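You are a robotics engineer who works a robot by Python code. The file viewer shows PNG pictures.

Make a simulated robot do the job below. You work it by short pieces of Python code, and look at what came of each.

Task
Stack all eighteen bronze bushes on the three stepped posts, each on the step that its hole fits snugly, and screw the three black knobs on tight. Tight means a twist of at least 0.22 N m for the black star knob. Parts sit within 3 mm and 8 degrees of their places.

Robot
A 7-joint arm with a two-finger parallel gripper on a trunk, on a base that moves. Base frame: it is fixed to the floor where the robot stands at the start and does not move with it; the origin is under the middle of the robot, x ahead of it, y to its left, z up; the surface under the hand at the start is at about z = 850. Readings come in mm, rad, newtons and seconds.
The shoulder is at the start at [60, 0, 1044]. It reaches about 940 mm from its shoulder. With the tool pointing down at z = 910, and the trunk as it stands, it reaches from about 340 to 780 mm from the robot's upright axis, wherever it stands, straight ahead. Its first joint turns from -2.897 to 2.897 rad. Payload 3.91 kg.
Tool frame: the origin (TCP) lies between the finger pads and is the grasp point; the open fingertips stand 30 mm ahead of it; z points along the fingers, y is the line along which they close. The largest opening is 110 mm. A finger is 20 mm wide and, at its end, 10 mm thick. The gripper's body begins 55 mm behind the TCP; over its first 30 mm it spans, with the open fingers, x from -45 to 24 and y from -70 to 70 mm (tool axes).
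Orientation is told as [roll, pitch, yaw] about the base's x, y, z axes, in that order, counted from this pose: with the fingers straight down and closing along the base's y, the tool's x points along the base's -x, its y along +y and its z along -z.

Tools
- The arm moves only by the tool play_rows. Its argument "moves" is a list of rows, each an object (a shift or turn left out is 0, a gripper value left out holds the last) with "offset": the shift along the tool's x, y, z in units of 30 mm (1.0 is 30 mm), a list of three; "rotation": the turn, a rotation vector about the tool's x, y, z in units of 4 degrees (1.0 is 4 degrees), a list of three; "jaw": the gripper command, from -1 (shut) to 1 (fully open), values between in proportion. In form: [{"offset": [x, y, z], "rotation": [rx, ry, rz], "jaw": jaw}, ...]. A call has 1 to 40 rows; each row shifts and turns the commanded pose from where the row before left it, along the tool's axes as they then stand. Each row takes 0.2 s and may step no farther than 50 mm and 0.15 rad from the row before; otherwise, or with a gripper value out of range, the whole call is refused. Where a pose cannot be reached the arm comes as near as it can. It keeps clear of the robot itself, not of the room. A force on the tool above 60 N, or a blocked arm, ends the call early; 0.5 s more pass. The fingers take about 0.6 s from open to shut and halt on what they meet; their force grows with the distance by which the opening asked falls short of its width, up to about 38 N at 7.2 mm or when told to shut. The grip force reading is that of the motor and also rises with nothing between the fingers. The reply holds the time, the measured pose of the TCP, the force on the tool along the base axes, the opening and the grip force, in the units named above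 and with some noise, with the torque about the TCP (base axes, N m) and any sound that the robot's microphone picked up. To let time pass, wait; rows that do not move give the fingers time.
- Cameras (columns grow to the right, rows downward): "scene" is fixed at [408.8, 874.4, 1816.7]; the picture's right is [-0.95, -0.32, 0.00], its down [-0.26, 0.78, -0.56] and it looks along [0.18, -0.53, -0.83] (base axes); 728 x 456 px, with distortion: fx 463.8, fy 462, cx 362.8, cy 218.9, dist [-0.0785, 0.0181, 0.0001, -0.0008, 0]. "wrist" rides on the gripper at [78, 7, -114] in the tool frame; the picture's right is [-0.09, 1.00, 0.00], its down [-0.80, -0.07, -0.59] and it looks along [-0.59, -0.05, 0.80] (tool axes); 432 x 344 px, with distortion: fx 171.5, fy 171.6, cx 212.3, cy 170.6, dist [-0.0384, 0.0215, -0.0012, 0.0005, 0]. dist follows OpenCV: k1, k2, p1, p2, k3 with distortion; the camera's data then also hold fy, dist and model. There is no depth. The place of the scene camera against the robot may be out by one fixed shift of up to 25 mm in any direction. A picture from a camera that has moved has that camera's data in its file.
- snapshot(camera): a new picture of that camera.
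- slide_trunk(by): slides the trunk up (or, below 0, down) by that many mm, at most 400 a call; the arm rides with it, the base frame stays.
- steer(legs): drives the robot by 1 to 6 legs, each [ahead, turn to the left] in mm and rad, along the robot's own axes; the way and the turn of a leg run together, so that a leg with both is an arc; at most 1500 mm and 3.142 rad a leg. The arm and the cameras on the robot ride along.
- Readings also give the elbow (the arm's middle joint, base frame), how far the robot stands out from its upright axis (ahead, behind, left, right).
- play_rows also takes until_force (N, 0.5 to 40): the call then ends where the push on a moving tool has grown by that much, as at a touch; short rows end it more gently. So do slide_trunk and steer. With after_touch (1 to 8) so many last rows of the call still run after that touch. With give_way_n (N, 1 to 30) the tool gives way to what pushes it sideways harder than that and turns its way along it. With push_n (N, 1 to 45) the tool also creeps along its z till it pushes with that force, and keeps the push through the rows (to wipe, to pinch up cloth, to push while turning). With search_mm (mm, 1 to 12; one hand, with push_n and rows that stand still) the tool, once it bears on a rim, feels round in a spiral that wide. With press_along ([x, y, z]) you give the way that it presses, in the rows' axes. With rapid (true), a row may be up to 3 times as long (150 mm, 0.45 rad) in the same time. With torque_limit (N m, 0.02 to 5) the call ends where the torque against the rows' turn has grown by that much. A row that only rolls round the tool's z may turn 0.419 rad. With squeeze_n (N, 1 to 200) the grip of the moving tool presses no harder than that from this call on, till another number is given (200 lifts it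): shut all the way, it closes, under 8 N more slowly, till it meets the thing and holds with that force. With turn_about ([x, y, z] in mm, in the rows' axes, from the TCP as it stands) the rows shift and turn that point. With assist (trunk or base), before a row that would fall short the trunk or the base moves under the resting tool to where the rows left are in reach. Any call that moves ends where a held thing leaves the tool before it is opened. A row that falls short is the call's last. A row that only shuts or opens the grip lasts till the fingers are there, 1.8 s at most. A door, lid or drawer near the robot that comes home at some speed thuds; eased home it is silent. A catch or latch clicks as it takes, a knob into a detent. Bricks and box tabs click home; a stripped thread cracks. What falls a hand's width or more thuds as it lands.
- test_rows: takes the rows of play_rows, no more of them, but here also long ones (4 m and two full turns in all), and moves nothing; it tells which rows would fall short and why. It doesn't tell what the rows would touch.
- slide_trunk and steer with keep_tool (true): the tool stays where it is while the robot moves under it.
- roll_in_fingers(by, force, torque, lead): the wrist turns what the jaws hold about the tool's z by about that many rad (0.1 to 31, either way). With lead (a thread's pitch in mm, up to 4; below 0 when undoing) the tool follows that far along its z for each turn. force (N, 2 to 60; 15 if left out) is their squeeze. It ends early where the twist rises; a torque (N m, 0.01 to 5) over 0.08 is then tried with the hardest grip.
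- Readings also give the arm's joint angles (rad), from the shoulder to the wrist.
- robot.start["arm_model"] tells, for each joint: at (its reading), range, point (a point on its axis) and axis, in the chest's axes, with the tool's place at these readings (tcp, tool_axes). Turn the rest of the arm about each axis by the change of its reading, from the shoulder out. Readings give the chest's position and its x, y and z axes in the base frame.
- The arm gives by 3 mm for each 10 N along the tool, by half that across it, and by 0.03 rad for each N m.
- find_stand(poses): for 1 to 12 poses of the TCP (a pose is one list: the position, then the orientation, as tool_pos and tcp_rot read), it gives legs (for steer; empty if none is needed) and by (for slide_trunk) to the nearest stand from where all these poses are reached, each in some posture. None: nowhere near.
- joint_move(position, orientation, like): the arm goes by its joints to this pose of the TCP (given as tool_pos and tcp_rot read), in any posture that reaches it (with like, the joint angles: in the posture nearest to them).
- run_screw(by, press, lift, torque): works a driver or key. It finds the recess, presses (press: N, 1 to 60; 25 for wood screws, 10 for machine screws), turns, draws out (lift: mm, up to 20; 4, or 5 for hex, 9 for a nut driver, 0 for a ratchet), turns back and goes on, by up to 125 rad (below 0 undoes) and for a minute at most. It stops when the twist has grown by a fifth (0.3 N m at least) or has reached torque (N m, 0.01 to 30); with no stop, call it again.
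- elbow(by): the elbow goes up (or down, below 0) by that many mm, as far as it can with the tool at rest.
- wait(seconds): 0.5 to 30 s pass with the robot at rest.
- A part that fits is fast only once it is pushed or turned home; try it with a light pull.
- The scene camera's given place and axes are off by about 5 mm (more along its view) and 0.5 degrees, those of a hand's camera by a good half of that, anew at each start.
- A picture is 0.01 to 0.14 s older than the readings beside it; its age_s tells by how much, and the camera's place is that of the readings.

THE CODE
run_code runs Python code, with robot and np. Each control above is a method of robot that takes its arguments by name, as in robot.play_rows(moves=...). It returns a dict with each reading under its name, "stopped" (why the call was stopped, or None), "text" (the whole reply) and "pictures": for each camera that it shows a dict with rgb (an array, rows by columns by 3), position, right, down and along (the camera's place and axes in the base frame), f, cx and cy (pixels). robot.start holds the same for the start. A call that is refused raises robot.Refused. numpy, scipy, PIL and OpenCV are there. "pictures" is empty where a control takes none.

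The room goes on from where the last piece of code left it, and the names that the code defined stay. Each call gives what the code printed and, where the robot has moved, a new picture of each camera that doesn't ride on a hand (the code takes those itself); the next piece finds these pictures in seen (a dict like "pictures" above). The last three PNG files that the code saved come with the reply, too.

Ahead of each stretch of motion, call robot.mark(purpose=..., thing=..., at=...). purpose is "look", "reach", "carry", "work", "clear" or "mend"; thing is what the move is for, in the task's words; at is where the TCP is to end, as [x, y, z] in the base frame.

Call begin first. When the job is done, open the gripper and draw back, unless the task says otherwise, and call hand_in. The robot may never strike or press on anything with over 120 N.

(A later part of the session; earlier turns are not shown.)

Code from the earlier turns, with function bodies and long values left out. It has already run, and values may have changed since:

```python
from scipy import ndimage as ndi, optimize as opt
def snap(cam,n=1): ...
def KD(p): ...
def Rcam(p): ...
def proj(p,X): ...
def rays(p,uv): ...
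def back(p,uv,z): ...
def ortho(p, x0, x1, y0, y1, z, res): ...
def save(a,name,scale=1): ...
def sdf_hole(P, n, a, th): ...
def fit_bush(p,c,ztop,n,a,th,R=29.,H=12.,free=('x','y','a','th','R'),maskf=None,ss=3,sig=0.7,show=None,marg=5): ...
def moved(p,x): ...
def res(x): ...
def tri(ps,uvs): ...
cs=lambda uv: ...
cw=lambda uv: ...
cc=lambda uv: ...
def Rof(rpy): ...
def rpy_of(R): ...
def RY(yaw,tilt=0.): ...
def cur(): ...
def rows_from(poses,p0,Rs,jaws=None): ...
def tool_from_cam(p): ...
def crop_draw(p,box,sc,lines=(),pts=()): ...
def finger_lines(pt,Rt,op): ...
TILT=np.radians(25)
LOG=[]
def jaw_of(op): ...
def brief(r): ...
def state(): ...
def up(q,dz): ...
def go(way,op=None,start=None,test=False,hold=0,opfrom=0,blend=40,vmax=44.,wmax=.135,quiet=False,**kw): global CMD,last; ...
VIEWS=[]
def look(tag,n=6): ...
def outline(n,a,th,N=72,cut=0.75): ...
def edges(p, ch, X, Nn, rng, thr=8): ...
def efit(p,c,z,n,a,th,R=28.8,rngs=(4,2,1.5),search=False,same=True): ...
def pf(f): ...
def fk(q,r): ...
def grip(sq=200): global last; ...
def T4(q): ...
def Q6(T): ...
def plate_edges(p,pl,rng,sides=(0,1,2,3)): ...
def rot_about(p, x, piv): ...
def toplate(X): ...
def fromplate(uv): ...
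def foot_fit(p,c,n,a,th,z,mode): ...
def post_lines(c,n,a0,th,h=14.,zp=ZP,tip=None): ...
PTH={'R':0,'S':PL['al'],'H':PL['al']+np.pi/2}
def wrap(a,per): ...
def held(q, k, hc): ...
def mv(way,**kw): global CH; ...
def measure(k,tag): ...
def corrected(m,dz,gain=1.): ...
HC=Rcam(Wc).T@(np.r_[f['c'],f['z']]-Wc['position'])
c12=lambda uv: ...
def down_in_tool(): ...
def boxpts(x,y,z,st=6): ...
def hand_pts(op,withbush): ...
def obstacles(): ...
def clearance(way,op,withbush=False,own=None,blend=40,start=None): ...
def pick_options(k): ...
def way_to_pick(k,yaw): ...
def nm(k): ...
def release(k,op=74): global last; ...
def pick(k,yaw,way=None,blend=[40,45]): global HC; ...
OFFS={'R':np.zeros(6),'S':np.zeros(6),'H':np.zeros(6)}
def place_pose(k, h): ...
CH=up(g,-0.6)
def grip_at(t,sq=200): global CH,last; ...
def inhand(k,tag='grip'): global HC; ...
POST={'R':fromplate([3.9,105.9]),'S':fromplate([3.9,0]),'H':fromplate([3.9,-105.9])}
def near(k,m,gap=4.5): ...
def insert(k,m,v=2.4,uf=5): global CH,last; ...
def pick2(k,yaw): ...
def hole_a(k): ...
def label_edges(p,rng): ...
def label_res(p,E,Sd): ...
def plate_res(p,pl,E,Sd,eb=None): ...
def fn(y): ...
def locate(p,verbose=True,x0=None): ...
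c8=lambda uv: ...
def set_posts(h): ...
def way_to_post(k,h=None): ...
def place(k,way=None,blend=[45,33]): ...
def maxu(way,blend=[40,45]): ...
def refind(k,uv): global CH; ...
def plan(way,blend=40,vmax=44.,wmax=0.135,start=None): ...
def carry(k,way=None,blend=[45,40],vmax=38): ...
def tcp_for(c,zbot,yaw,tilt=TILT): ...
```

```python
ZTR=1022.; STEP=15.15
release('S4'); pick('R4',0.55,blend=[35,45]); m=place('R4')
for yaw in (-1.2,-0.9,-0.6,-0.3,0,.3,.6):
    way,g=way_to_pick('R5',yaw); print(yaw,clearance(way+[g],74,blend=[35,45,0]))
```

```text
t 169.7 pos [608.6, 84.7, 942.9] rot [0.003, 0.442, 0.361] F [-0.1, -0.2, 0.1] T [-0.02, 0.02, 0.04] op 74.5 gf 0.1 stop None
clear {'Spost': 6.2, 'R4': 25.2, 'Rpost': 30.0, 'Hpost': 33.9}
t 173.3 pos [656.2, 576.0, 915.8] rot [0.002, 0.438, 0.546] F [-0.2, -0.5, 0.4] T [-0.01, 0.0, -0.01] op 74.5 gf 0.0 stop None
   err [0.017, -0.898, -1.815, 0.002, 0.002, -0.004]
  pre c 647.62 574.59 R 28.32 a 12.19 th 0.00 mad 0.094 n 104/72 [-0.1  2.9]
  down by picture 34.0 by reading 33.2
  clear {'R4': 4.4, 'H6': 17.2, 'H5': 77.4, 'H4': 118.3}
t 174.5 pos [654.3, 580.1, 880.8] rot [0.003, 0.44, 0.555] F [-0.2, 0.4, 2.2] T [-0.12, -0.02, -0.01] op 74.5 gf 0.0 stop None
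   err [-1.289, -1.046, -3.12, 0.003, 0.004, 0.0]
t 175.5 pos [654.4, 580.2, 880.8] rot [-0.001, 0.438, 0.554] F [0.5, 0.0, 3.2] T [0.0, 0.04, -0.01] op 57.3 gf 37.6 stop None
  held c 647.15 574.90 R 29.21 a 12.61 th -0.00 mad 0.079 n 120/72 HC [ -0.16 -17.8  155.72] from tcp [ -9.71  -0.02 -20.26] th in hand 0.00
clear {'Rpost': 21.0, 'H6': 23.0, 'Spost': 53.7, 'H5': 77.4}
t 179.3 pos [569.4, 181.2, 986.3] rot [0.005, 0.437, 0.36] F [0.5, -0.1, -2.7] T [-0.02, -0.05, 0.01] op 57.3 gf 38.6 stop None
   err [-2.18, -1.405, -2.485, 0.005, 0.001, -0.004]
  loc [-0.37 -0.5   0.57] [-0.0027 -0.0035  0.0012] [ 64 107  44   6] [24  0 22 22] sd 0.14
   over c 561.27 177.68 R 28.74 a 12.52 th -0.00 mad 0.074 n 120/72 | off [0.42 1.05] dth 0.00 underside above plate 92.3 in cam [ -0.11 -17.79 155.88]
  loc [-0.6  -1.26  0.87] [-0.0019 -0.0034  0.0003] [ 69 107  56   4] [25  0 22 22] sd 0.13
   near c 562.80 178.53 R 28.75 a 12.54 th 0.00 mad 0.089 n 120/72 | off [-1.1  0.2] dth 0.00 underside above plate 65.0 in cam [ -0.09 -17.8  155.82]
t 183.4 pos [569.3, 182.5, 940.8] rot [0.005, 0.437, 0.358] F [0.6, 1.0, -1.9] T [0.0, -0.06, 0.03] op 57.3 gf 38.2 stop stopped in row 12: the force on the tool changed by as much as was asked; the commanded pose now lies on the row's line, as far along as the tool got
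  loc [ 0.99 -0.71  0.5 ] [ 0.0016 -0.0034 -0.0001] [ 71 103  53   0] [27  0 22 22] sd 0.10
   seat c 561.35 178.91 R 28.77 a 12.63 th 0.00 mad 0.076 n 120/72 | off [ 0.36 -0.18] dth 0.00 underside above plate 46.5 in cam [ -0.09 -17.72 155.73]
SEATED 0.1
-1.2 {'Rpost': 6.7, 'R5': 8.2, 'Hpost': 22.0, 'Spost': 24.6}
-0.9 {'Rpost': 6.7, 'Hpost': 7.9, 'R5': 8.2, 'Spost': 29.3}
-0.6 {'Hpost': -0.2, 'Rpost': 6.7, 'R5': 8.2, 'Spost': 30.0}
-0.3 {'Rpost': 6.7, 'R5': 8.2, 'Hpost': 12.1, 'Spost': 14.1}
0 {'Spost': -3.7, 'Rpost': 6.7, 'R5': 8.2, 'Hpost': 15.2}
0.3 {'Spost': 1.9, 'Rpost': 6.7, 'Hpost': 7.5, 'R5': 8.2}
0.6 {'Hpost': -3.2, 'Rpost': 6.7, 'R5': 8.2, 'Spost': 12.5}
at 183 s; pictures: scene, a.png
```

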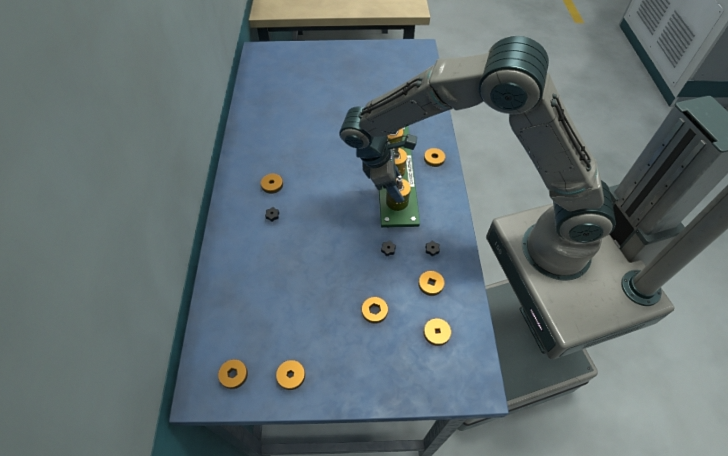

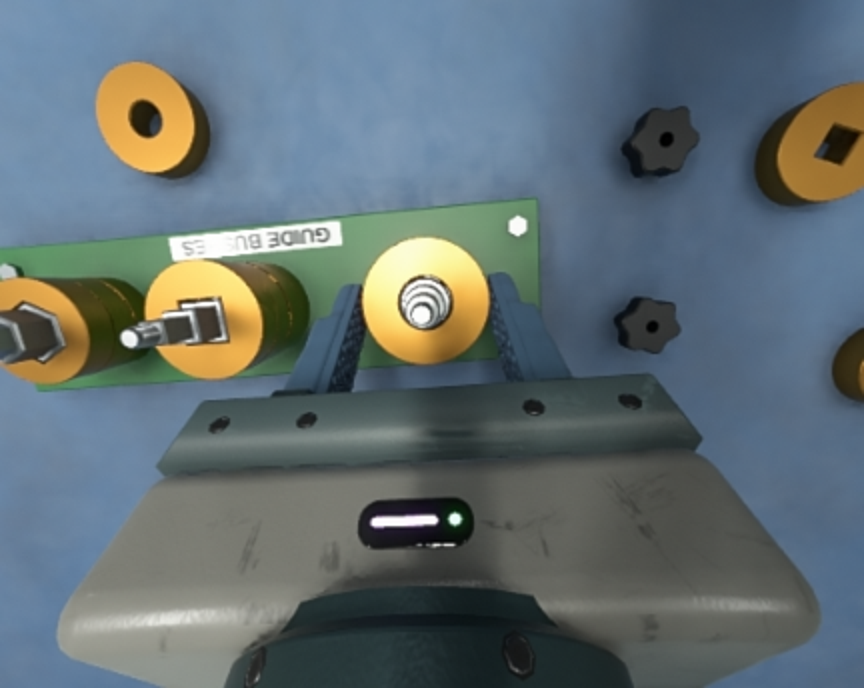

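```python
ZG=850.5
release('R4'); pick('R5',-1.3,blend=[35,45]); m=place('R5')
```

```text
t 183.9 pos [569.4, 182.5, 940.8] rot [0.005, 0.437, 0.358] F [0.0, -0.3, -0.1] T [0.03, 0.0, -0.02] op 74.3 gf 0.0 stop None
clear {'Rpost': 6.7, 'Spost': 23.9, 'R5': 25.9, 'Hpost': 43.8}
t 187.8 pos [508.9, -18.9, 915.6] rot [-0.004, 0.436, -1.303] F [-0.5, 0.1, 0.6] T [0.0, -0.01, -0.03] op 74.3 gf 0.1 stop None
   err [-2.969, 1.315, -2.815, -0.004, -0.0, -0.003]
  pre c 508.36 -9.02 R 28.52 a 9.89 th 0.00 mad 0.071 n 120/72 [-0.8  1.6]
  down by picture 33.3 by reading 32.2
  clear {'R5': 6.4, 'Hpost': 29.0, 'Spost': 52.0, 'Rpost': 136.8}
t 189.0 pos [511.2, -19.3, 883.3] rot [-0.003, 0.436, -1.301] F [-0.4, 0.2, 0.3] T [-0.01, 0.0, -0.01] op 74.3 gf 0.1 stop None
   err [-2.584, 0.959, -2.238, -0.003, -0.0, -0.004]
t 189.9 pos [511.3, -19.4, 883.0] rot [-0.003, 0.436, -1.301] F [-0.4, 0.0, 0.2] T [-0.04, -0.06, 0.0] op 57.1 gf 38.2 stop None
  held c 510.08 -8.77 R 28.46 a 9.93 th -0.00 mad 0.055 n 119/72 HC [ -0.1  -18.67 157.25] from tcp [-10.2   -0.06 -21.97] th in hand 0.00
clear {'Rpost': 24.1, 'Hpost': 29.0, 'Spost': 45.2, 'K2': 135.0}
t 194.3 pos [571.0, 183.1, 999.0] rot [-0.001, 0.437, 0.358] F [0.6, 0.6, -2.7] T [-0.02, -0.03, -0.03] op 57.1 gf 38.1 stop None
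   err [-1.219, -0.06, -5.462, -0.001, 0.001, -0.006]
  loc [ 0.4  -1.06 -0.12] [-0.0027 -0.0036 -0.0007] [ 63 107  39   9] [24  0 22 22] sd 0.16
   over c 562.40 179.54 R 28.77 a 10.16 th -0.00 mad 0.067 n 120/72 | off [-0.75 -0.83] dth 0.00 underside above plate 104.5 in cam [ -0.07 -18.62 157.25]
  loc [ 0.12 -0.68  0.07] [ 0.     -0.0044  0.0027] [ 67 107  51   5] [24  0 22 22] sd 0.12
   near c 561.48 177.65 R 28.81 a 10.13 th 0.00 mad 0.069 n 120/72 | off [0.19 1.06] dth 0.00 underside above plate 81.8 in cam [ -0.08 -18.62 157.06]
t 198.5 pos [571.9, 184.3, 956.9] rot [-0.003, 0.437, 0.355] F [0.8, 0.6, -3.0] T [-0.01, -0.03, 0.02] op 57.1 gf 37.8 stop stopped in row 13: the force on the tool changed by as much as was asked; the commanded pose now lies on the row's line, as far along as the tool got
  loc [ 0.19 -1.01  0.1 ] [-0.0004 -0.0037  0.0008] [ 72 107  56   4] [27  0 22 22] sd 0.12
   seat c 562.13 179.15 R 28.82 a 10.14 th 0.00 mad 0.055 n 120/72 | off [-0.46 -0.45] dth 0.00 underside above plate 61.4 in cam [ -0.13 -18.64 156.98]
SEATED -0.2
at 198 s; pictures: scene, a.png
```

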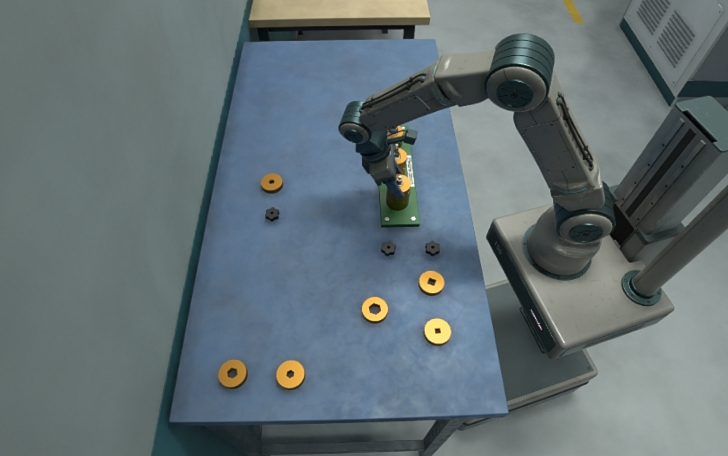

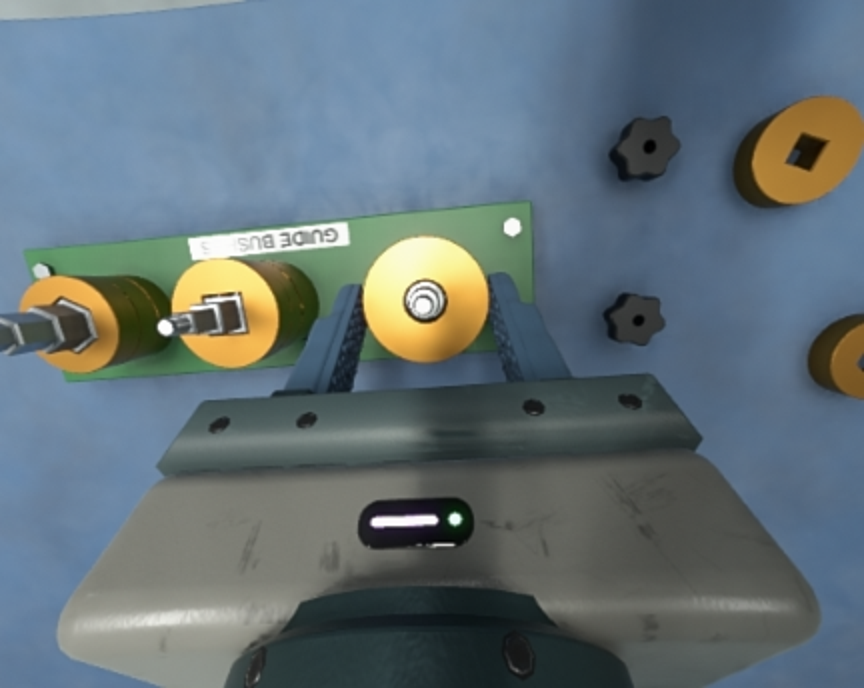

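```python
NS=[0]
def resync():
    E=np.array([np.array(r['tool_pos'])-cm[:3] for st,cm,r in LOG[max(NS[0],len(LOG)-8):] if r['stopped'] is None]); e=E.mean(0)*len(E)/(len(E)+1); NS[0]=len(LOG)
    CH[:3]+=e
    for s in OFFS: OFFS[s][:2]+=e[:2]*.5
    print('resync',e.round(2))
resync()
_wtp=way_to_post
def way_to_post(k,h=None): return _wtp(k,h or (110 if int(k[1])>4 else None))
release('R5'); pick('H4',pick_options('H4')[0][0],blend=[33,45]); m=place('H4')
for k in ('S5','H5'):
  for yaw in [o[0] for o in pick_options(k)]:
    way,g=way_to_pick(k,yaw); print(k,yaw,clearance(way+[g],74,blend=[33,45,0])); go(way,start=CH,test=True,blend=[33,45])
```

```text
resync [-1.42 -0.29 -2.64]
t 199.0 pos [569.6, 183.7, 958.0] rot [-0.001, 0.436, 0.357] F [-0.2, 0.1, 0.4] T [-0.01, 0.02, -0.01] op 74.2 gf 0.2 stop None
clear {'Rpost': 7.2, 'H4': 25.9, 'Spost': 32.3, 'S5': 84.6}
t 201.7 pos [530.6, 479.2, 917.7] rot [0.001, 0.442, -0.03] F [-0.2, 0.6, 0.2] T [0.01, -0.03, -0.01] op 74.2 gf 0.2 stop None
   err [-0.976, -0.161, -0.715, 0.001, 0.006, -0.006]
  pre c 520.60 480.17 R 28.38 a 12.27 th 29.68 mad 0.115 n 120/72 [-1.   0.6]
  down by picture 36.0 by reading 34.3
  clear {'H4': 7.1, 'S5': 79.1, 'K2': 89.8, 'S6': 106.6}
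t 203.0 pos [530.1, 482.1, 882.3] rot [0.003, 0.434, 0.0] F [0.3, 0.1, -0.6] T [0.02, -0.02, 0.01] op 74.2 gf 0.0 stop None
   err [-1.518, 1.379, -0.707, 0.003, -0.002, 0.003]
t 203.9 pos [530.3, 482.2, 882.5] rot [0.0, 0.437, -0.004] F [-0.5, -0.4, 1.4] T [0.09, 0.02, 0.05] op 57.2 gf 38.0 stop None
  held c 522.64 481.49 R 28.74 a 12.44 th 88.74 mad 0.126 n 119/72 HC [  0.12 -17.55 157.67] from tcp [ -8.96   0.1  -22.18] th in hand 28.96
clear {'Rpost': 5.4, 'Spost': 17.3, 'Hpost': 20.2, 'K2': 77.2}
t 208.4 pos [645.3, -14.2, 991.0] rot [0.003, 0.439, 0.383] F [0.0, 0.4, -2.2] T [-0.03, -0.04, 0.0] op 57.2 gf 38.0 stop None
   err [-0.177, 0.545, 0.348, 0.003, 0.003, 0.001]
  loc [ 1.   -3.04  1.01] [ 0.0066  0.0006 -0.001 ] [ 59 106   4  34] [26  0 22 22] sd 0.17
   over c 638.84 -21.63 R 28.94 a 12.64 th 111.00 mad 0.073 n 120/72 | off [-1.47  2.02] dth -0.14 underside above plate 94.9 in cam [ -0.01 -17.39 156.75]
  loc [-0.07 -3.47 -0.94] [ 0.0051 -0.0034  0.0001] [ 58 104   0  40] [27  0 22 22] sd 0.11
   near c 636.07 -19.03 R 28.95 a 12.60 th 110.74 mad 0.074 n 120/72 | off [ 1.31 -0.58] dth 0.11 underside above plate 66.6 in cam [  0.01 -17.35 156.71]
t 212.6 pos [644.6, -13.7, 941.6] rot [0.003, 0.439, 0.383] F [-0.7, 0.6, -2.9] T [0.02, -0.01, -0.02] op 57.2 gf 38.2 stop stopped in row 13: the force on the tool changed by as much as was asked; the commanded pose now lies on the row's line, as far along as the tool got
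  loc [ 0.79 -4.12 -0.34] [ 0.0049 -0.0032  0.0009] [57 92  0 51] [28  0 22 22] sd 0.12
   seat c 637.58 -19.78 R 28.94 a 12.75 th 110.72 mad 0.068 n 120/72 | off [-0.2   0.17] dth 0.14 underside above plate 46.2 in cam [  0.07 -17.34 156.75]
SEATED -0.2
S5 -0.069 {'Hpost': 5.4, 'S5': 8.2, 'Rpost': 12.6, 'K1': 17.5}
15 every row is in reach
S5 1.502 {'Rpost': 2.3, 'Hpost': 5.4, 'S5': 8.2, 'Spost': 12.2}
15 every row is in reach
H5 -2.016 {'Hpost': 5.4, 'H5': 8.2, 'Spost': 25.1, 'H6': 45.1}
23 every row is in reach
H5 3.22 {'Hpost': 5.4, 'H5': 8.2, 'Spost': 25.1, 'H6': 53.2}
26 every row is in reach
at 213 s; pictures: scene, a.png
```

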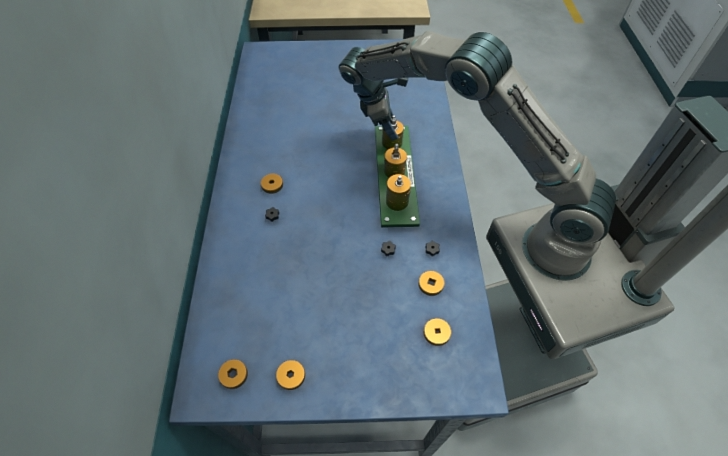

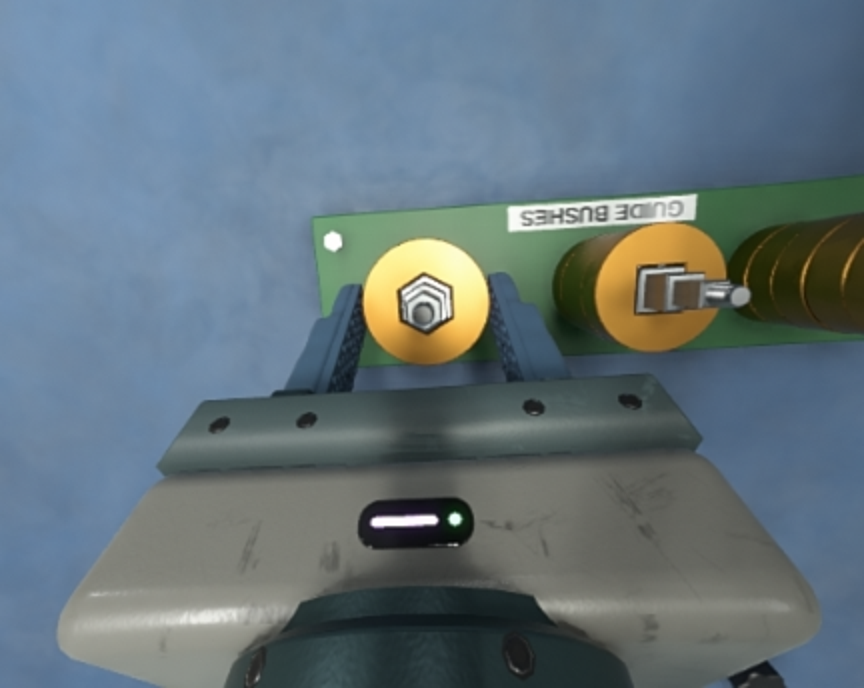

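```python
def others(cl,skip): return min([v for n_,v in cl.items() if n_ not in skip and n_.endswith('post')]+[99])
def way_to_post(k,h=None):
    way=_wtp(k,h or (110 if int(k[1])>4 else None))
    while way[0][2]<1030 and others(clearance(way,57.5,True,blend=[45,33]),[k[0]+'post'])<18: way[0][2]+=15
    return way
_wtk=way_to_pick
def way_to_pick(k,yaw):
    way,g=_wtk(k,yaw); own=min('RSH',key=lambda s:np.linalg.norm(POST[s]-CH[:2]))+'post'
    while way[1][2]<1030 and others(clearance(way,74,blend=[33,45]),[own])<18: way[1][2]+=15
    return way,g
release('H4'); pick('S5',pick_options('S5')[0][0],blend=[33,45]); m=place('S5')
```

```text
t 213.2 pos [643.9, -12.7, 942.0] rot [0.003, 0.439, 0.383] F [0.1, 0.0, 0.2] T [0.01, -0.02, -0.02] op 74.5 gf 0.1 stop None
clear {'Hpost': 5.4, 'Rpost': 23.3, 'Spost': 25.1, 'S5': 25.9}
t 216.7 pos [430.0, 376.2, 918.1] rot [-0.004, 0.443, -0.07] F [0.6, -0.3, -0.2] T [-0.04, -0.01, 0.01] op 74.5 gf 0.0 stop None
   err [0.145, 3.088, -0.315, -0.004, 0.007, -0.001]
  pre c 420.03 373.58 R 28.39 a 8.12 th 86.67 mad 0.107 n 120/72 [ 0.1 -0.2]
  down by picture 36.3 by reading 34.7
  clear {'S5': 5.9, 'K1': 15.7, 'S6': 43.1, 'K2': 56.8}
t 218.0 pos [427.4, 370.9, 883.6] rot [-0.004, 0.443, -0.07] F [-0.6, 0.7, -0.7] T [0.01, -0.04, -0.01] op 74.5 gf 0.0 stop None
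   err [-0.612, -0.105, 0.915, -0.004, 0.007, -0.01]
t 218.9 pos [428.0, 371.8, 883.3] rot [0.001, 0.442, -0.065] F [-0.5, -0.6, 2.1] T [0.01, 0.02, 0.03] op 57.4 gf 38.0 stop None
  held c 419.15 372.36 R 28.58 a 8.15 th -2.08 mad 0.162 n 116/72 HC [  0.1  -17.79 158.67] from tcp [ -9.16   0.1  -23.14] th in hand 1.64
clear {'Rpost': 20.3, 'K1': 23.3, 'Spost': 26.1, 'S6': 50.6}
t 222.7 pos [608.2, 85.7, 1007.2] rot [-0.001, 0.439, 0.332] F [-0.7, -0.4, -3.2] T [0.01, 0.0, -0.02] op 57.4 gf 38.2 stop None
   err [0.35, 1.905, -0.482, -0.001, 0.003, -0.003]
  loc [ 0.47 -2.19  1.63] [ 0.0049 -0.0009 -0.0003] [ 14 107  10  23] [17  0 22 22] sd 0.13
   over c 600.73 80.09 R 28.89 a 8.63 th 19.26 mad 0.075 n 114/72 | off [-1.24 -0.53] dth 1.60 underside above plate 112.0 in cam [  0.04 -17.57 158.04]
  loc [-0.1  -2.91  1.16] [ 0.0041 -0.0024  0.0009] [ 21 106   7  15] [21  0 22 22] sd 0.11
   near c 599.25 78.68 R 28.92 a 8.60 th 20.36 mad 0.112 n 114/72 | off [0.25 0.88] dth 0.50 underside above plate 80.2 in cam [  0.09 -17.6  157.85]
t 225.4 pos [606.2, 83.9, 972.0] rot [-0.002, 0.435, 0.367] F [-0.6, -0.2, -2.2] T [0.04, -0.05, -0.03] op 57.4 gf 37.5 stop stopped in row 6: the force on the tool changed by as much as was asked; the commanded pose now lies on the row's line, as far along as the tool got
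  loc [ 0.1  -1.41  2.52] [ 0.0047 -0.0014 -0.0006] [ 22 106   6  15] [22  0 22 22] sd 0.12
   seat c 599.30 79.27 R 28.91 a 8.63 th 21.08 mad 0.095 n 115/72 | off [0.2  0.29] dth -0.22 underside above plate 76.3 in cam [  0.06 -17.6  157.93]
NOT seated 14.7
at 225 s; pictures: scene, a.png
```

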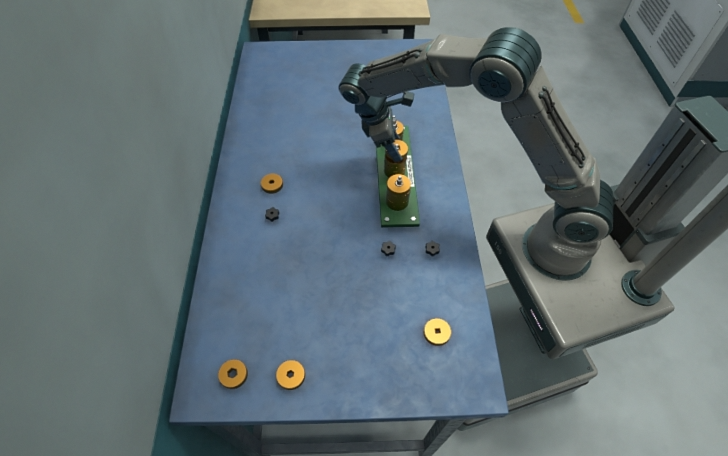

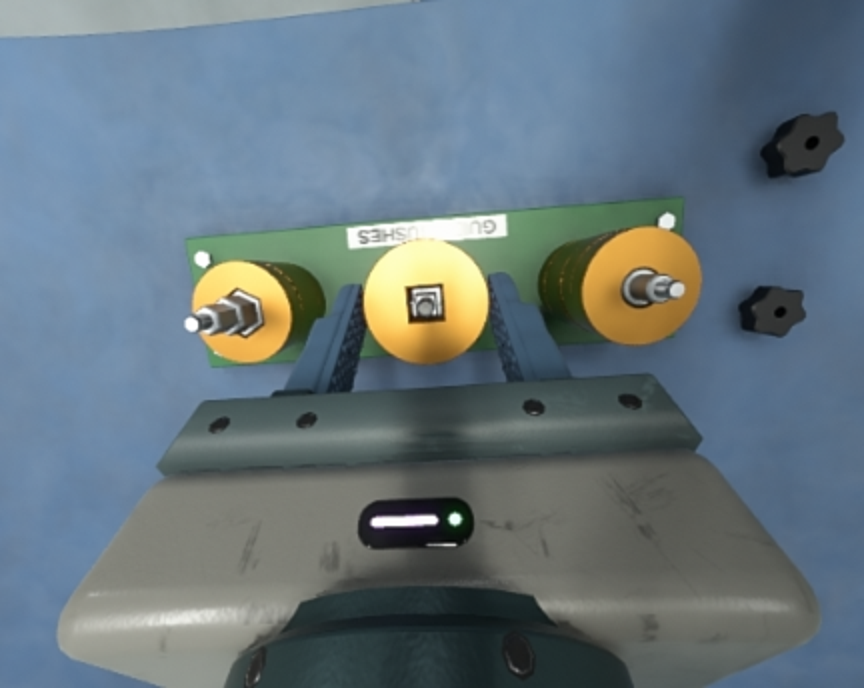

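```python
ZTIP=963.3
def tip_fit(q,s,z=None,r=3.0,rng=1.6):
    z=z or ZTIP; im=q['rgb']*1.0; best=None
    for sg in (1,-1):
        ch=ndi.spline_filter(sg*im[...,2],3); x=np.r_[POST[s],r]; z3=lambda A,zz:np.c_[A,np.full(len(A),zz)]
        try:
            for rg in (rng,1.,.8):
                Po,No=outline(0,r,0,48); e,ok=edges(q,ch,z3(Po+x[:2],z),z3(No,0),rg,thr=10); X=back(q,e[ok],z)[:,:2]
                o=opt.least_squares(lambda y:np.r_[np.linalg.norm(X-y[:2],axis=1)-y[2],(y[2]-r)*3],x,loss='cauchy',f_scale=.2); x=o.x
        except Exception: continue
        sc=(np.abs(o.fun)<.3).sum()
        if best is None or sc>best[0]: best=(sc,x,sg)
    return best
q=m['q']
for s in 'RSH':
    b=tip_fit(q,s); print(s,b[0],toplate(b[1][:2]),b[1][2],b[2])
print('bush',toplate(m['X']))
t=np.linspace(0,2*np.pi,25); L=[np.c_[POST[s][0]+3*np.cos(t),POST[s][1]+3*np.sin(t),np.full(25,ZTIP)] for s in 'RSH']
save(np.hstack([crop_draw(q,(195,134,230,169),20),crop_draw(q,(195,134,230,169),20,L+post_lines(POST['S'],4,17.9,PTH['S'],h=15.1)[-2:])]),'b.png')
```

```text
R 49 [  3.4675 105.0102] 3.0241605856571754 1
S 41 [4.0716 0.1409] 2.851361735400248 1
H 48 [   3.5728 -104.7745] 3.2043570546346696 1
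bush [ 3.1268 -0.1941]
at 225 s; pictures: b.png
```

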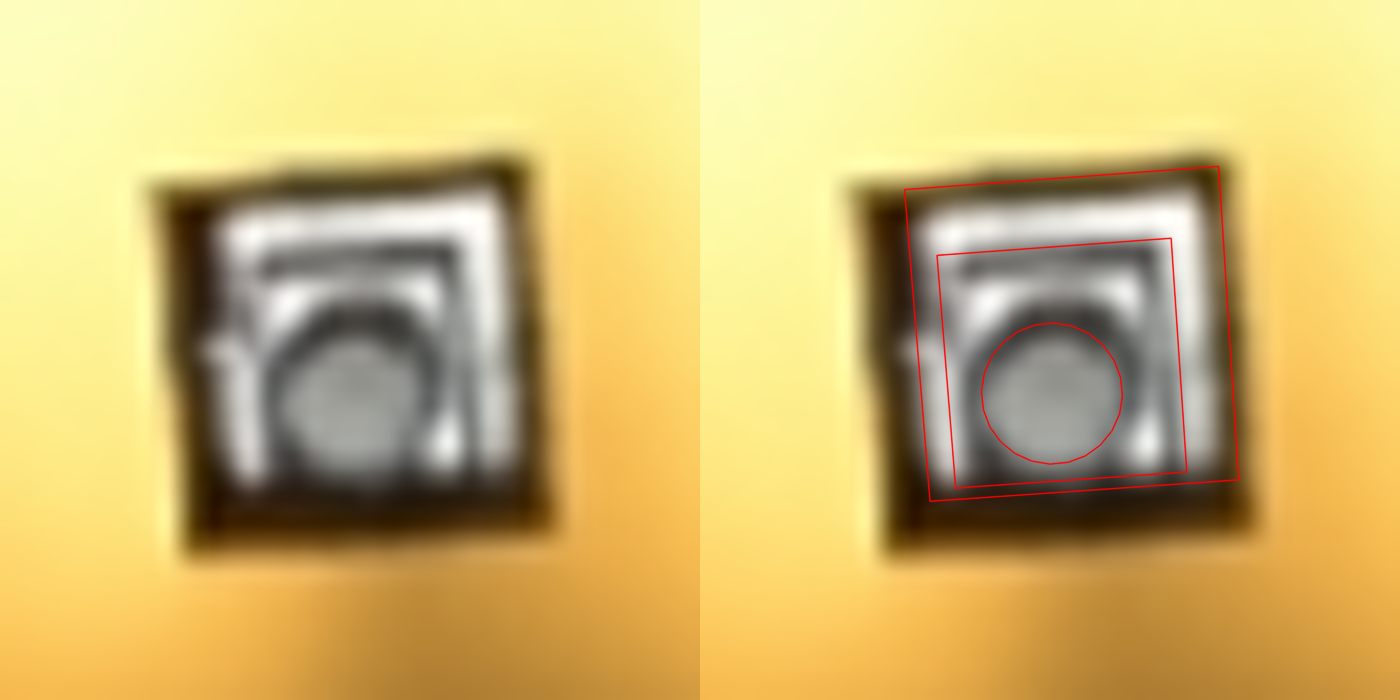

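```python
ZTIP=961.8
for v in VIEWS:
    if v['tag'][:4]=='seat' and int(v['tag'][5])>=3:
        k=v['tag'][4:]; q_=locate(v,False); X,f=held(q_,k,HC); b=tip_fit(q_,k[0]); print(k,'tip',b[0],toplate(b[1][:2]),round(b[1][2],2),'bush',toplate(X))
_measure=measure
def measure(k,tag):
    m=_measure(k,tag); b=tip_fit(m['q'],k[0])
    if b is not None:
        dt=b[1][:2]-POST[k[0]]; use=b[0]>=30 and np.linalg.norm(dt)<1.4
        if use: m['d']=m['d']+.6*dt
        print('      tip',b[0],dt.round(2),'used' if use else 'unused','->',m['d'].round(2))
    return m
def set_posts(h): POST.update(R=fromplate([3.7,106.1]),S=fromplate([3.7,0]),H=fromplate([3.7,-106.15]))
set_posts(0)
m=measure('S5','near')
t=corrected(m,0.6); mv([t],quiet=True); m['d']*=0; m['dth']=0; m['h']+=.6
m=insert('S5',m)
```

```text
R3 tip 46 [  3.4741 106.3506] 3.05 bush [  3.6316 105.784 ]
H3 tip 18 [   3.2015 -106.273 ] 3.17 bush [   3.3415 -105.7881]
S3 tip 46 [4.0459 0.2209] 3.05 bush [ 4.0063 -0.1911]
S4 tip 35 [3.9657 0.389 ] 3.02 bush [ 3.4719 -0.1224]
R4 tip 48 [  3.4496 106.4786] 3.0 bush [  3.2147 106.3981]
R5 tip 47 [  3.4843 106.6735] 2.95 bush [  4.009  106.3519]
H4 tip 37 [   3.0325 -105.7469] 2.6 bush [   3.6146 -106.3855]
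S5 tip 41 [4.228  0.0761] 2.88 bush [ 3.1268 -0.1941]
  loc [ 0.13 -1.4   2.52] [ 0.0042 -0.0005 -0.0006] [ 19 106   6  15] [22  0 22 22] sd 0.11
   near c 599.40 79.31 R 28.90 a 8.63 th 21.08 mad 0.093 n 115/72 | off [0.36 0.34] dth -0.22 underside above plate 76.3 in cam [  0.06 -17.6  157.96]
      tip 41 [0.58 0.31] used -> [0.71 0.53]
t 228.3 pos [607.4, 85.8, 959.1] rot [-0.002, 0.439, 0.358] F [-0.3, 0.7, -2.5] T [-0.01, -0.01, 0.01] op 57.4 gf 37.6 stop stopped in row 11: the force on the tool changed by as much as was asked; the commanded pose now lies on the row's line, as far along as the tool got
  loc [ 1.63 -2.5   0.73] [ 0.002  -0.0022 -0.0002] [ 25 108   7   7] [26  0 22 22] sd 0.13
   seat c 599.97 80.25 R 28.92 a 8.71 th 21.04 mad 0.071 n 117/72 | off [-0.2  -0.59] dth -0.18 underside above plate 62.2 in cam [ -0.   -17.63 157.85]
      tip 39 [0.33 0.63] used -> [-0.01 -0.21]
SEATED 0.6
at 228 s; pictures: scene, a.png
```

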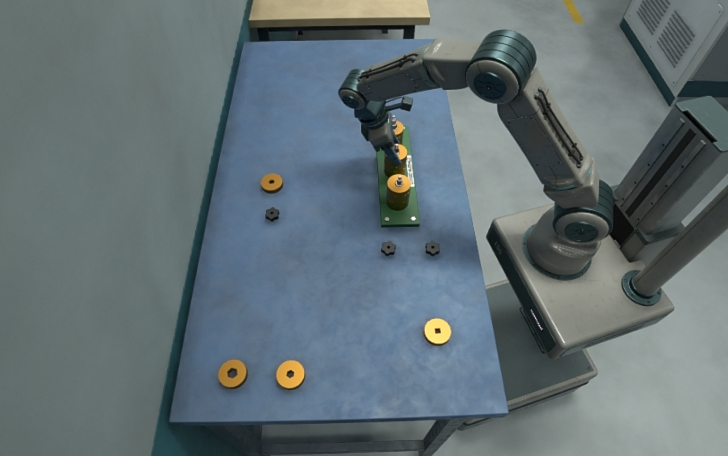

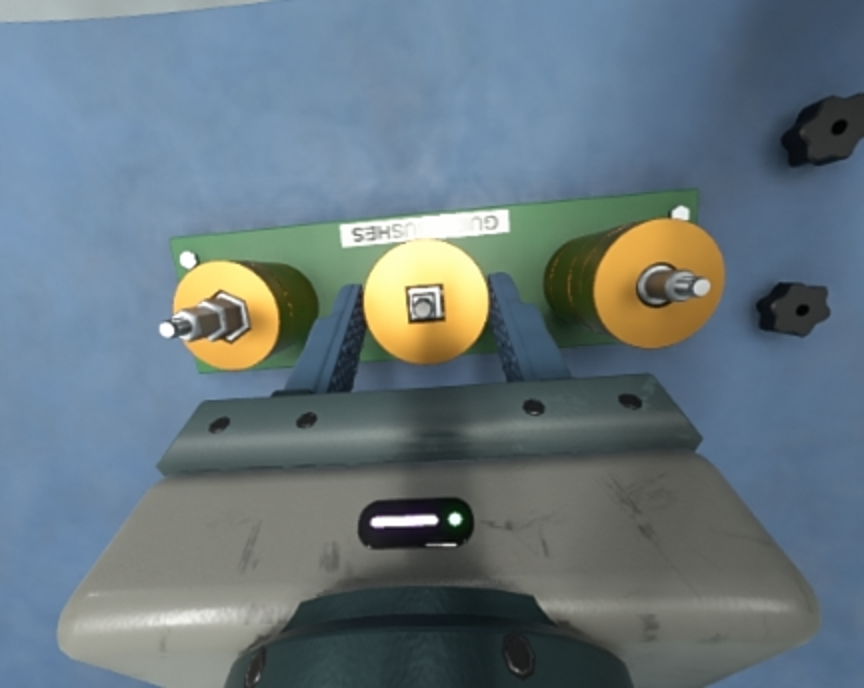

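```python
def set_posts(h): POST.update(R=fromplate([3.55,106.25]),S=fromplate([3.9,0.1]),H=fromplate([3.5,-106.1]))
release('S5'); pick('H5',-2.016,blend=[33,45]); m=place('H5')
for k in ('S6','H6','R6'):
  for yaw in [o[0] for o in pick_options(k)]:
    way,g=way_to_pick(k,yaw); print(k,yaw,clearance(way+[g],74,blend=[33,45,0])); go(way,start=CH,test=True,blend=[33,45])
```

```text
t 228.9 pos [607.5, 85.8, 959.1] rot [-0.002, 0.439, 0.358] F [0.1, -0.8, -0.4] T [0.01, 0.0, 0.0] op 74.3 gf 0.1 stop None
clear {'Spost': 6.1, 'H5': 25.9, 'Rpost': 27.0, 'Hpost': 33.6}
t 233.8 pos [750.1, 702.2, 917.8] rot [0.002, 0.434, -2.015] F [-1.0, -0.2, 0.0] T [0.02, 0.0, 0.0] op 74.3 gf 0.1 stop None
   err [2.572, 0.488, -0.615, 0.002, -0.002, 0.001]
  pre c 751.17 713.61 R 28.58 a 9.73 th 35.17 mad 0.094 n 119/72 [-0.7  2.9]
  down by picture 34.1 by reading 34.4
  clear {'H5': 2.6, 'H6': 42.8}
t 235.1 pos [744.9, 702.8, 881.4] rot [0.001, 0.436, -2.013] F [-0.2, -0.4, 1.0] T [0.02, 0.02, 0.02] op 74.3 gf 0.2 stop None
   err [2.377, -1.224, -2.821, 0.001, -0.0, -0.006]
t 236.0 pos [744.7, 703.1, 881.4] rot [0.001, 0.436, -2.013] F [0.3, -1.1, 0.5] T [0.03, 0.05, 0.03] op 57.3 gf 37.9 stop None
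  held c 750.93 713.39 R 29.20 a 10.09 th 93.99 mad 0.080 n 102/72 HC [ -0.11 -19.17 155.98] from tcp [-10.9    0.17 -20.84] th in hand 29.45
clear {'Hpost': 23.6, 'Spost': 32.0, 'H6': 46.3, 'Rpost': 62.7}
t 241.8 pos [647.0, -13.4, 1005.0] rot [0.003, 0.441, 0.371] F [0.0, -0.5, -2.8] T [0.0, -0.05, 0.05] op 57.3 gf 37.4 stop None
   err [0.297, -0.175, -0.318, 0.003, 0.005, -0.003]
  loc [ 1.54 -3.83  1.06] [ 0.005  -0.004  -0.0003] [ 43 106   4  34] [23  0 22 22] sd 0.13
   over c 636.45 -19.95 R 28.81 a 10.07 th 111.23 mad 0.073 n 120/72 | off [0.84 0.39] dth -0.38 underside above plate 110.7 in cam [ -0.15 -18.91 155.81]
      tip 45 [-0.24  0.25] used -> [0.7  0.54]
  loc [-0.39 -3.11  0.37] [ 0.0066 -0.0013 -0.0013] [ 51 106   4  36] [25  0 22 22] sd 0.14
   near c 637.51 -20.16 R 28.82 a 10.03 th 110.53 mad 0.071 n 120/72 | off [-0.21  0.6 ] dth 0.33 underside above plate 81.1 in cam [ -0.09 -18.94 155.78]
      tip 48 [-0.15 -0.19] used -> [-0.3   0.49]
t 245.9 pos [646.5, -10.3, 955.9] rot [0.003, 0.439, 0.372] F [0.6, 0.5, -2.8] T [0.02, -0.06, 0.01] op 57.3 gf 37.8 stop stopped in row 13: the force on the tool changed by as much as was asked; the commanded pose now lies on the row's line, as far along as the tool got
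  loc [-0.5  -3.92 -0.45] [ 0.0058 -0.0028  0.0013] [ 48 100   0  44] [26  0 22 22] sd 0.11
   seat c 637.06 -19.37 R 28.84 a 10.17 th 110.50 mad 0.063 n 120/72 | off [ 0.26 -0.19] dth 0.36 underside above plate 61.6 in cam [ -0.16 -18.89 155.64]
      tip 13 [-0.27  0.6 ] unused -> [ 0.26 -0.19]
SEATED -0.0
S6 0.402 {'Hpost': 5.0, 'S6': 8.2, 'Spost': 20.3, 'Rpost': 20.4}
18 every row is in reach
S6 -1.169 {'Hpost': 5.0, 'S6': 8.2, 'Rpost': 18.0, 'Spost': 24.2}
17 every row is in reach
S6 1.973 {'Hpost': 5.0, 'S6': 8.2, 'Rpost': 21.6, 'Spost': 24.3}
18 every row is in reach
H6 -1.318 {'Hpost': 5.0, 'H6': 8.2, 'Spost': 25.3, 'Rpost': 51.9}
20 every row is in reach
H6 2.871 {'Hpost': 5.0, 'H6': 8.2, 'Spost': 25.3, 'Rpost': 34.6}
23 every row is in reach
R6 1.935 {'Hpost': 5.0, 'R6': 8.2, 'Spost': 25.3, 'K3': 48.6}
16 every row is in reach
R6 2.458 {'Hpost': 5.0, 'R6': 8.2, 'Spost': 25.3, 'K3': 47.6}
20 every row is in reach
R6 -2.254 {'Hpost': 5.0, 'R6': 8.2, 'Spost': 25.3, 'K3': 37.2}
24 every row is in reach
at 246 s; pictures: scene, a.png
```

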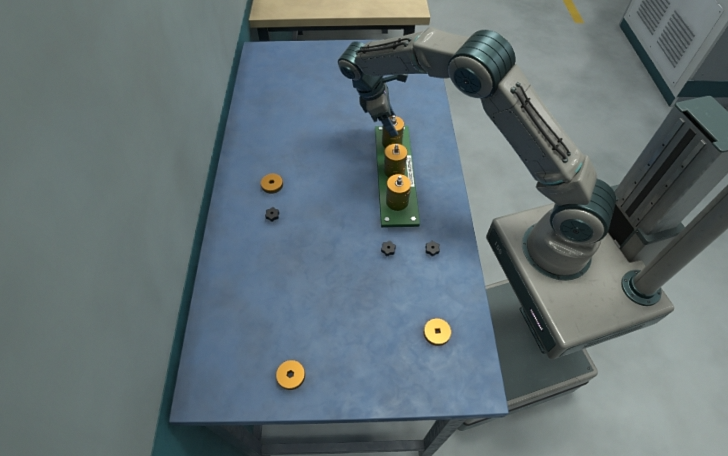

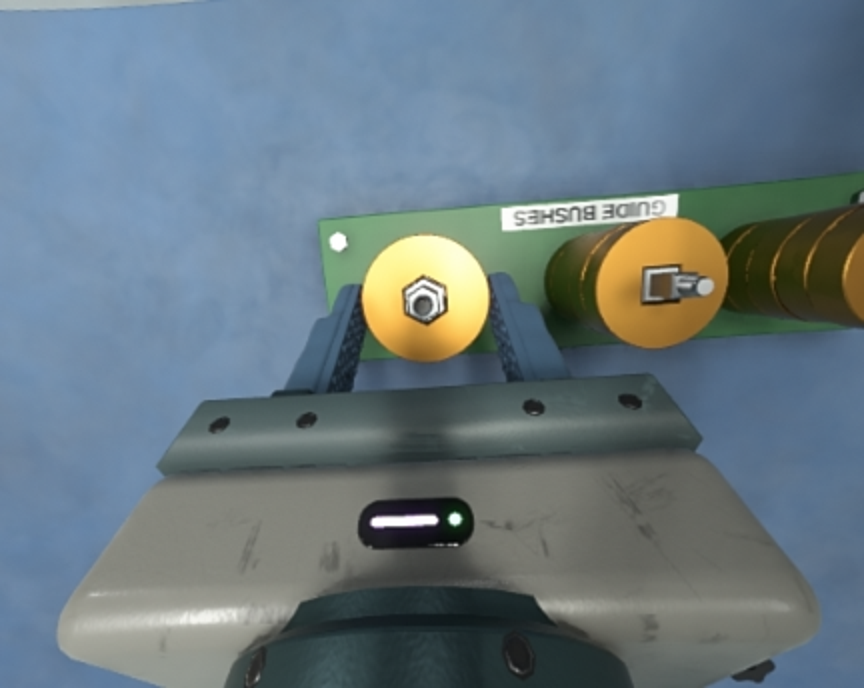

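```python
ZTR=1028.
release('H5'); pick('S6',0.402,blend=[30,45]); m=place('S6')
save(m['q']['rgb'][110:195,170:255],'b.png',8)
```

```text
t 246.7 pos [643.7, -11.3, 956.5] rot [0.003, 0.437, 0.373] F [-0.2, -0.3, -0.3] T [-0.01, -0.01, -0.02] op 74.2 gf 0.1 stop None
clear {'Hpost': 5.0, 'Rpost': 19.0, 'Spost': 20.4, 'S6': 25.9}
t 251.3 pos [388.7, 489.6, 917.3] rot [-0.002, 0.438, 0.4] F [0.5, -1.1, 0.7] T [-0.02, 0.0, 0.01] op 74.2 gf 0.0 stop None
   err [0.811, 1.194, -1.115, -0.002, 0.002, -0.002]
  pre c 376.46 484.12 R 28.51 a 5.87 th 22.11 mad 0.063 n 120/72 [-2.2 -0.4]
  down by picture 34.8 by reading 33.9
  clear {'S6': 7.4, 'K1': 138.3}
t 252.4 pos [385.3, 489.4, 883.2] rot [-0.003, 0.437, 0.38] F [0.4, 0.2, -0.7] T [0.03, -0.01, -0.03] op 74.2 gf 0.1 stop None
   err [0.737, 1.642, -0.76, -0.003, 0.001, -0.007]
t 253.4 pos [385.5, 489.6, 883.2] rot [-0.003, 0.437, 0.382] F [0.1, -1.4, 1.2] T [0.03, -0.03, 0.01] op 57.2 gf 37.8 stop None
  held c 377.66 485.27 R 28.43 a 5.78 th 22.95 mad 0.085 n 120/72 HC [ -0.04 -18.36 158.06] from tcp [ -9.78  -0.02 -22.68] th in hand 1.05
clear {'Rpost': 19.9, 'Spost': 25.9, 'Hpost': 56.8, 'K1': 97.5}
t 257.9 pos [607.1, 85.3, 1005.6] rot [0.001, 0.441, 0.346] F [-0.1, -0.5, -3.1] T [-0.01, -0.04, -0.01] op 57.2 gf 38.0 stop None
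   err [-1.259, 1.073, -1.591, 0.001, 0.005, 0.0]
  loc [ 0.62 -0.66  1.06] [ 0.0017 -0.0031  0.0013] [  6 106   9   5] [15  0 22 22] sd 0.12
   over c 599.36 78.61 R 28.86 a 5.93 th 21.46 mad 0.086 n 109/70 | off [0.52 1.21] dth -0.60 underside above plate 110.7 in cam [ -0.02 -18.22 157.58]
      tip 31 [-1.18 -0.33] used -> [-0.19  1.01]
  loc [ 1.23 -1.27  1.42] [ 0.0013 -0.0028  0.0022] [ 13 107   8   4] [17  0 22 22] sd 0.11
   near c 599.26 80.40 R 28.83 a 5.96 th 21.41 mad 0.111 n 113/72 | off [ 0.61 -0.58] dth -0.55 underside above plate 96.2 in cam [ -0.03 -18.24 157.73]
      tip 44 [-0.23  0.1 ] used -> [ 0.47 -0.52]
t 262.6 pos [608.1, 85.1, 973.2] rot [0.001, 0.441, 0.325] F [-0.1, 0.1, -2.6] T [0.04, 0.02, 0.01] op 57.2 gf 37.8 stop stopped in row 13: the force on the tool changed by as much as was asked; the commanded pose now lies on the row's line, as far along as the tool got
  loc [ 1.08 -2.59  0.65] [ 0.0027 -0.0017  0.0013] [ 22 107  13   4] [21  0 22 22] sd 0.14
   seat c 599.91 79.74 R 28.85 a 6.15 th 20.33 mad 0.085 n 115/72 | off [-0.03  0.08] dth 0.53 underside above plate 77.5 in cam [ -0.02 -18.2  157.67]
      tip 36 [ 0.13 -0.03] used -> [0.05 0.06]
SEATED 0.8
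at 263 s; pictures: scene, a.png, b.png
```

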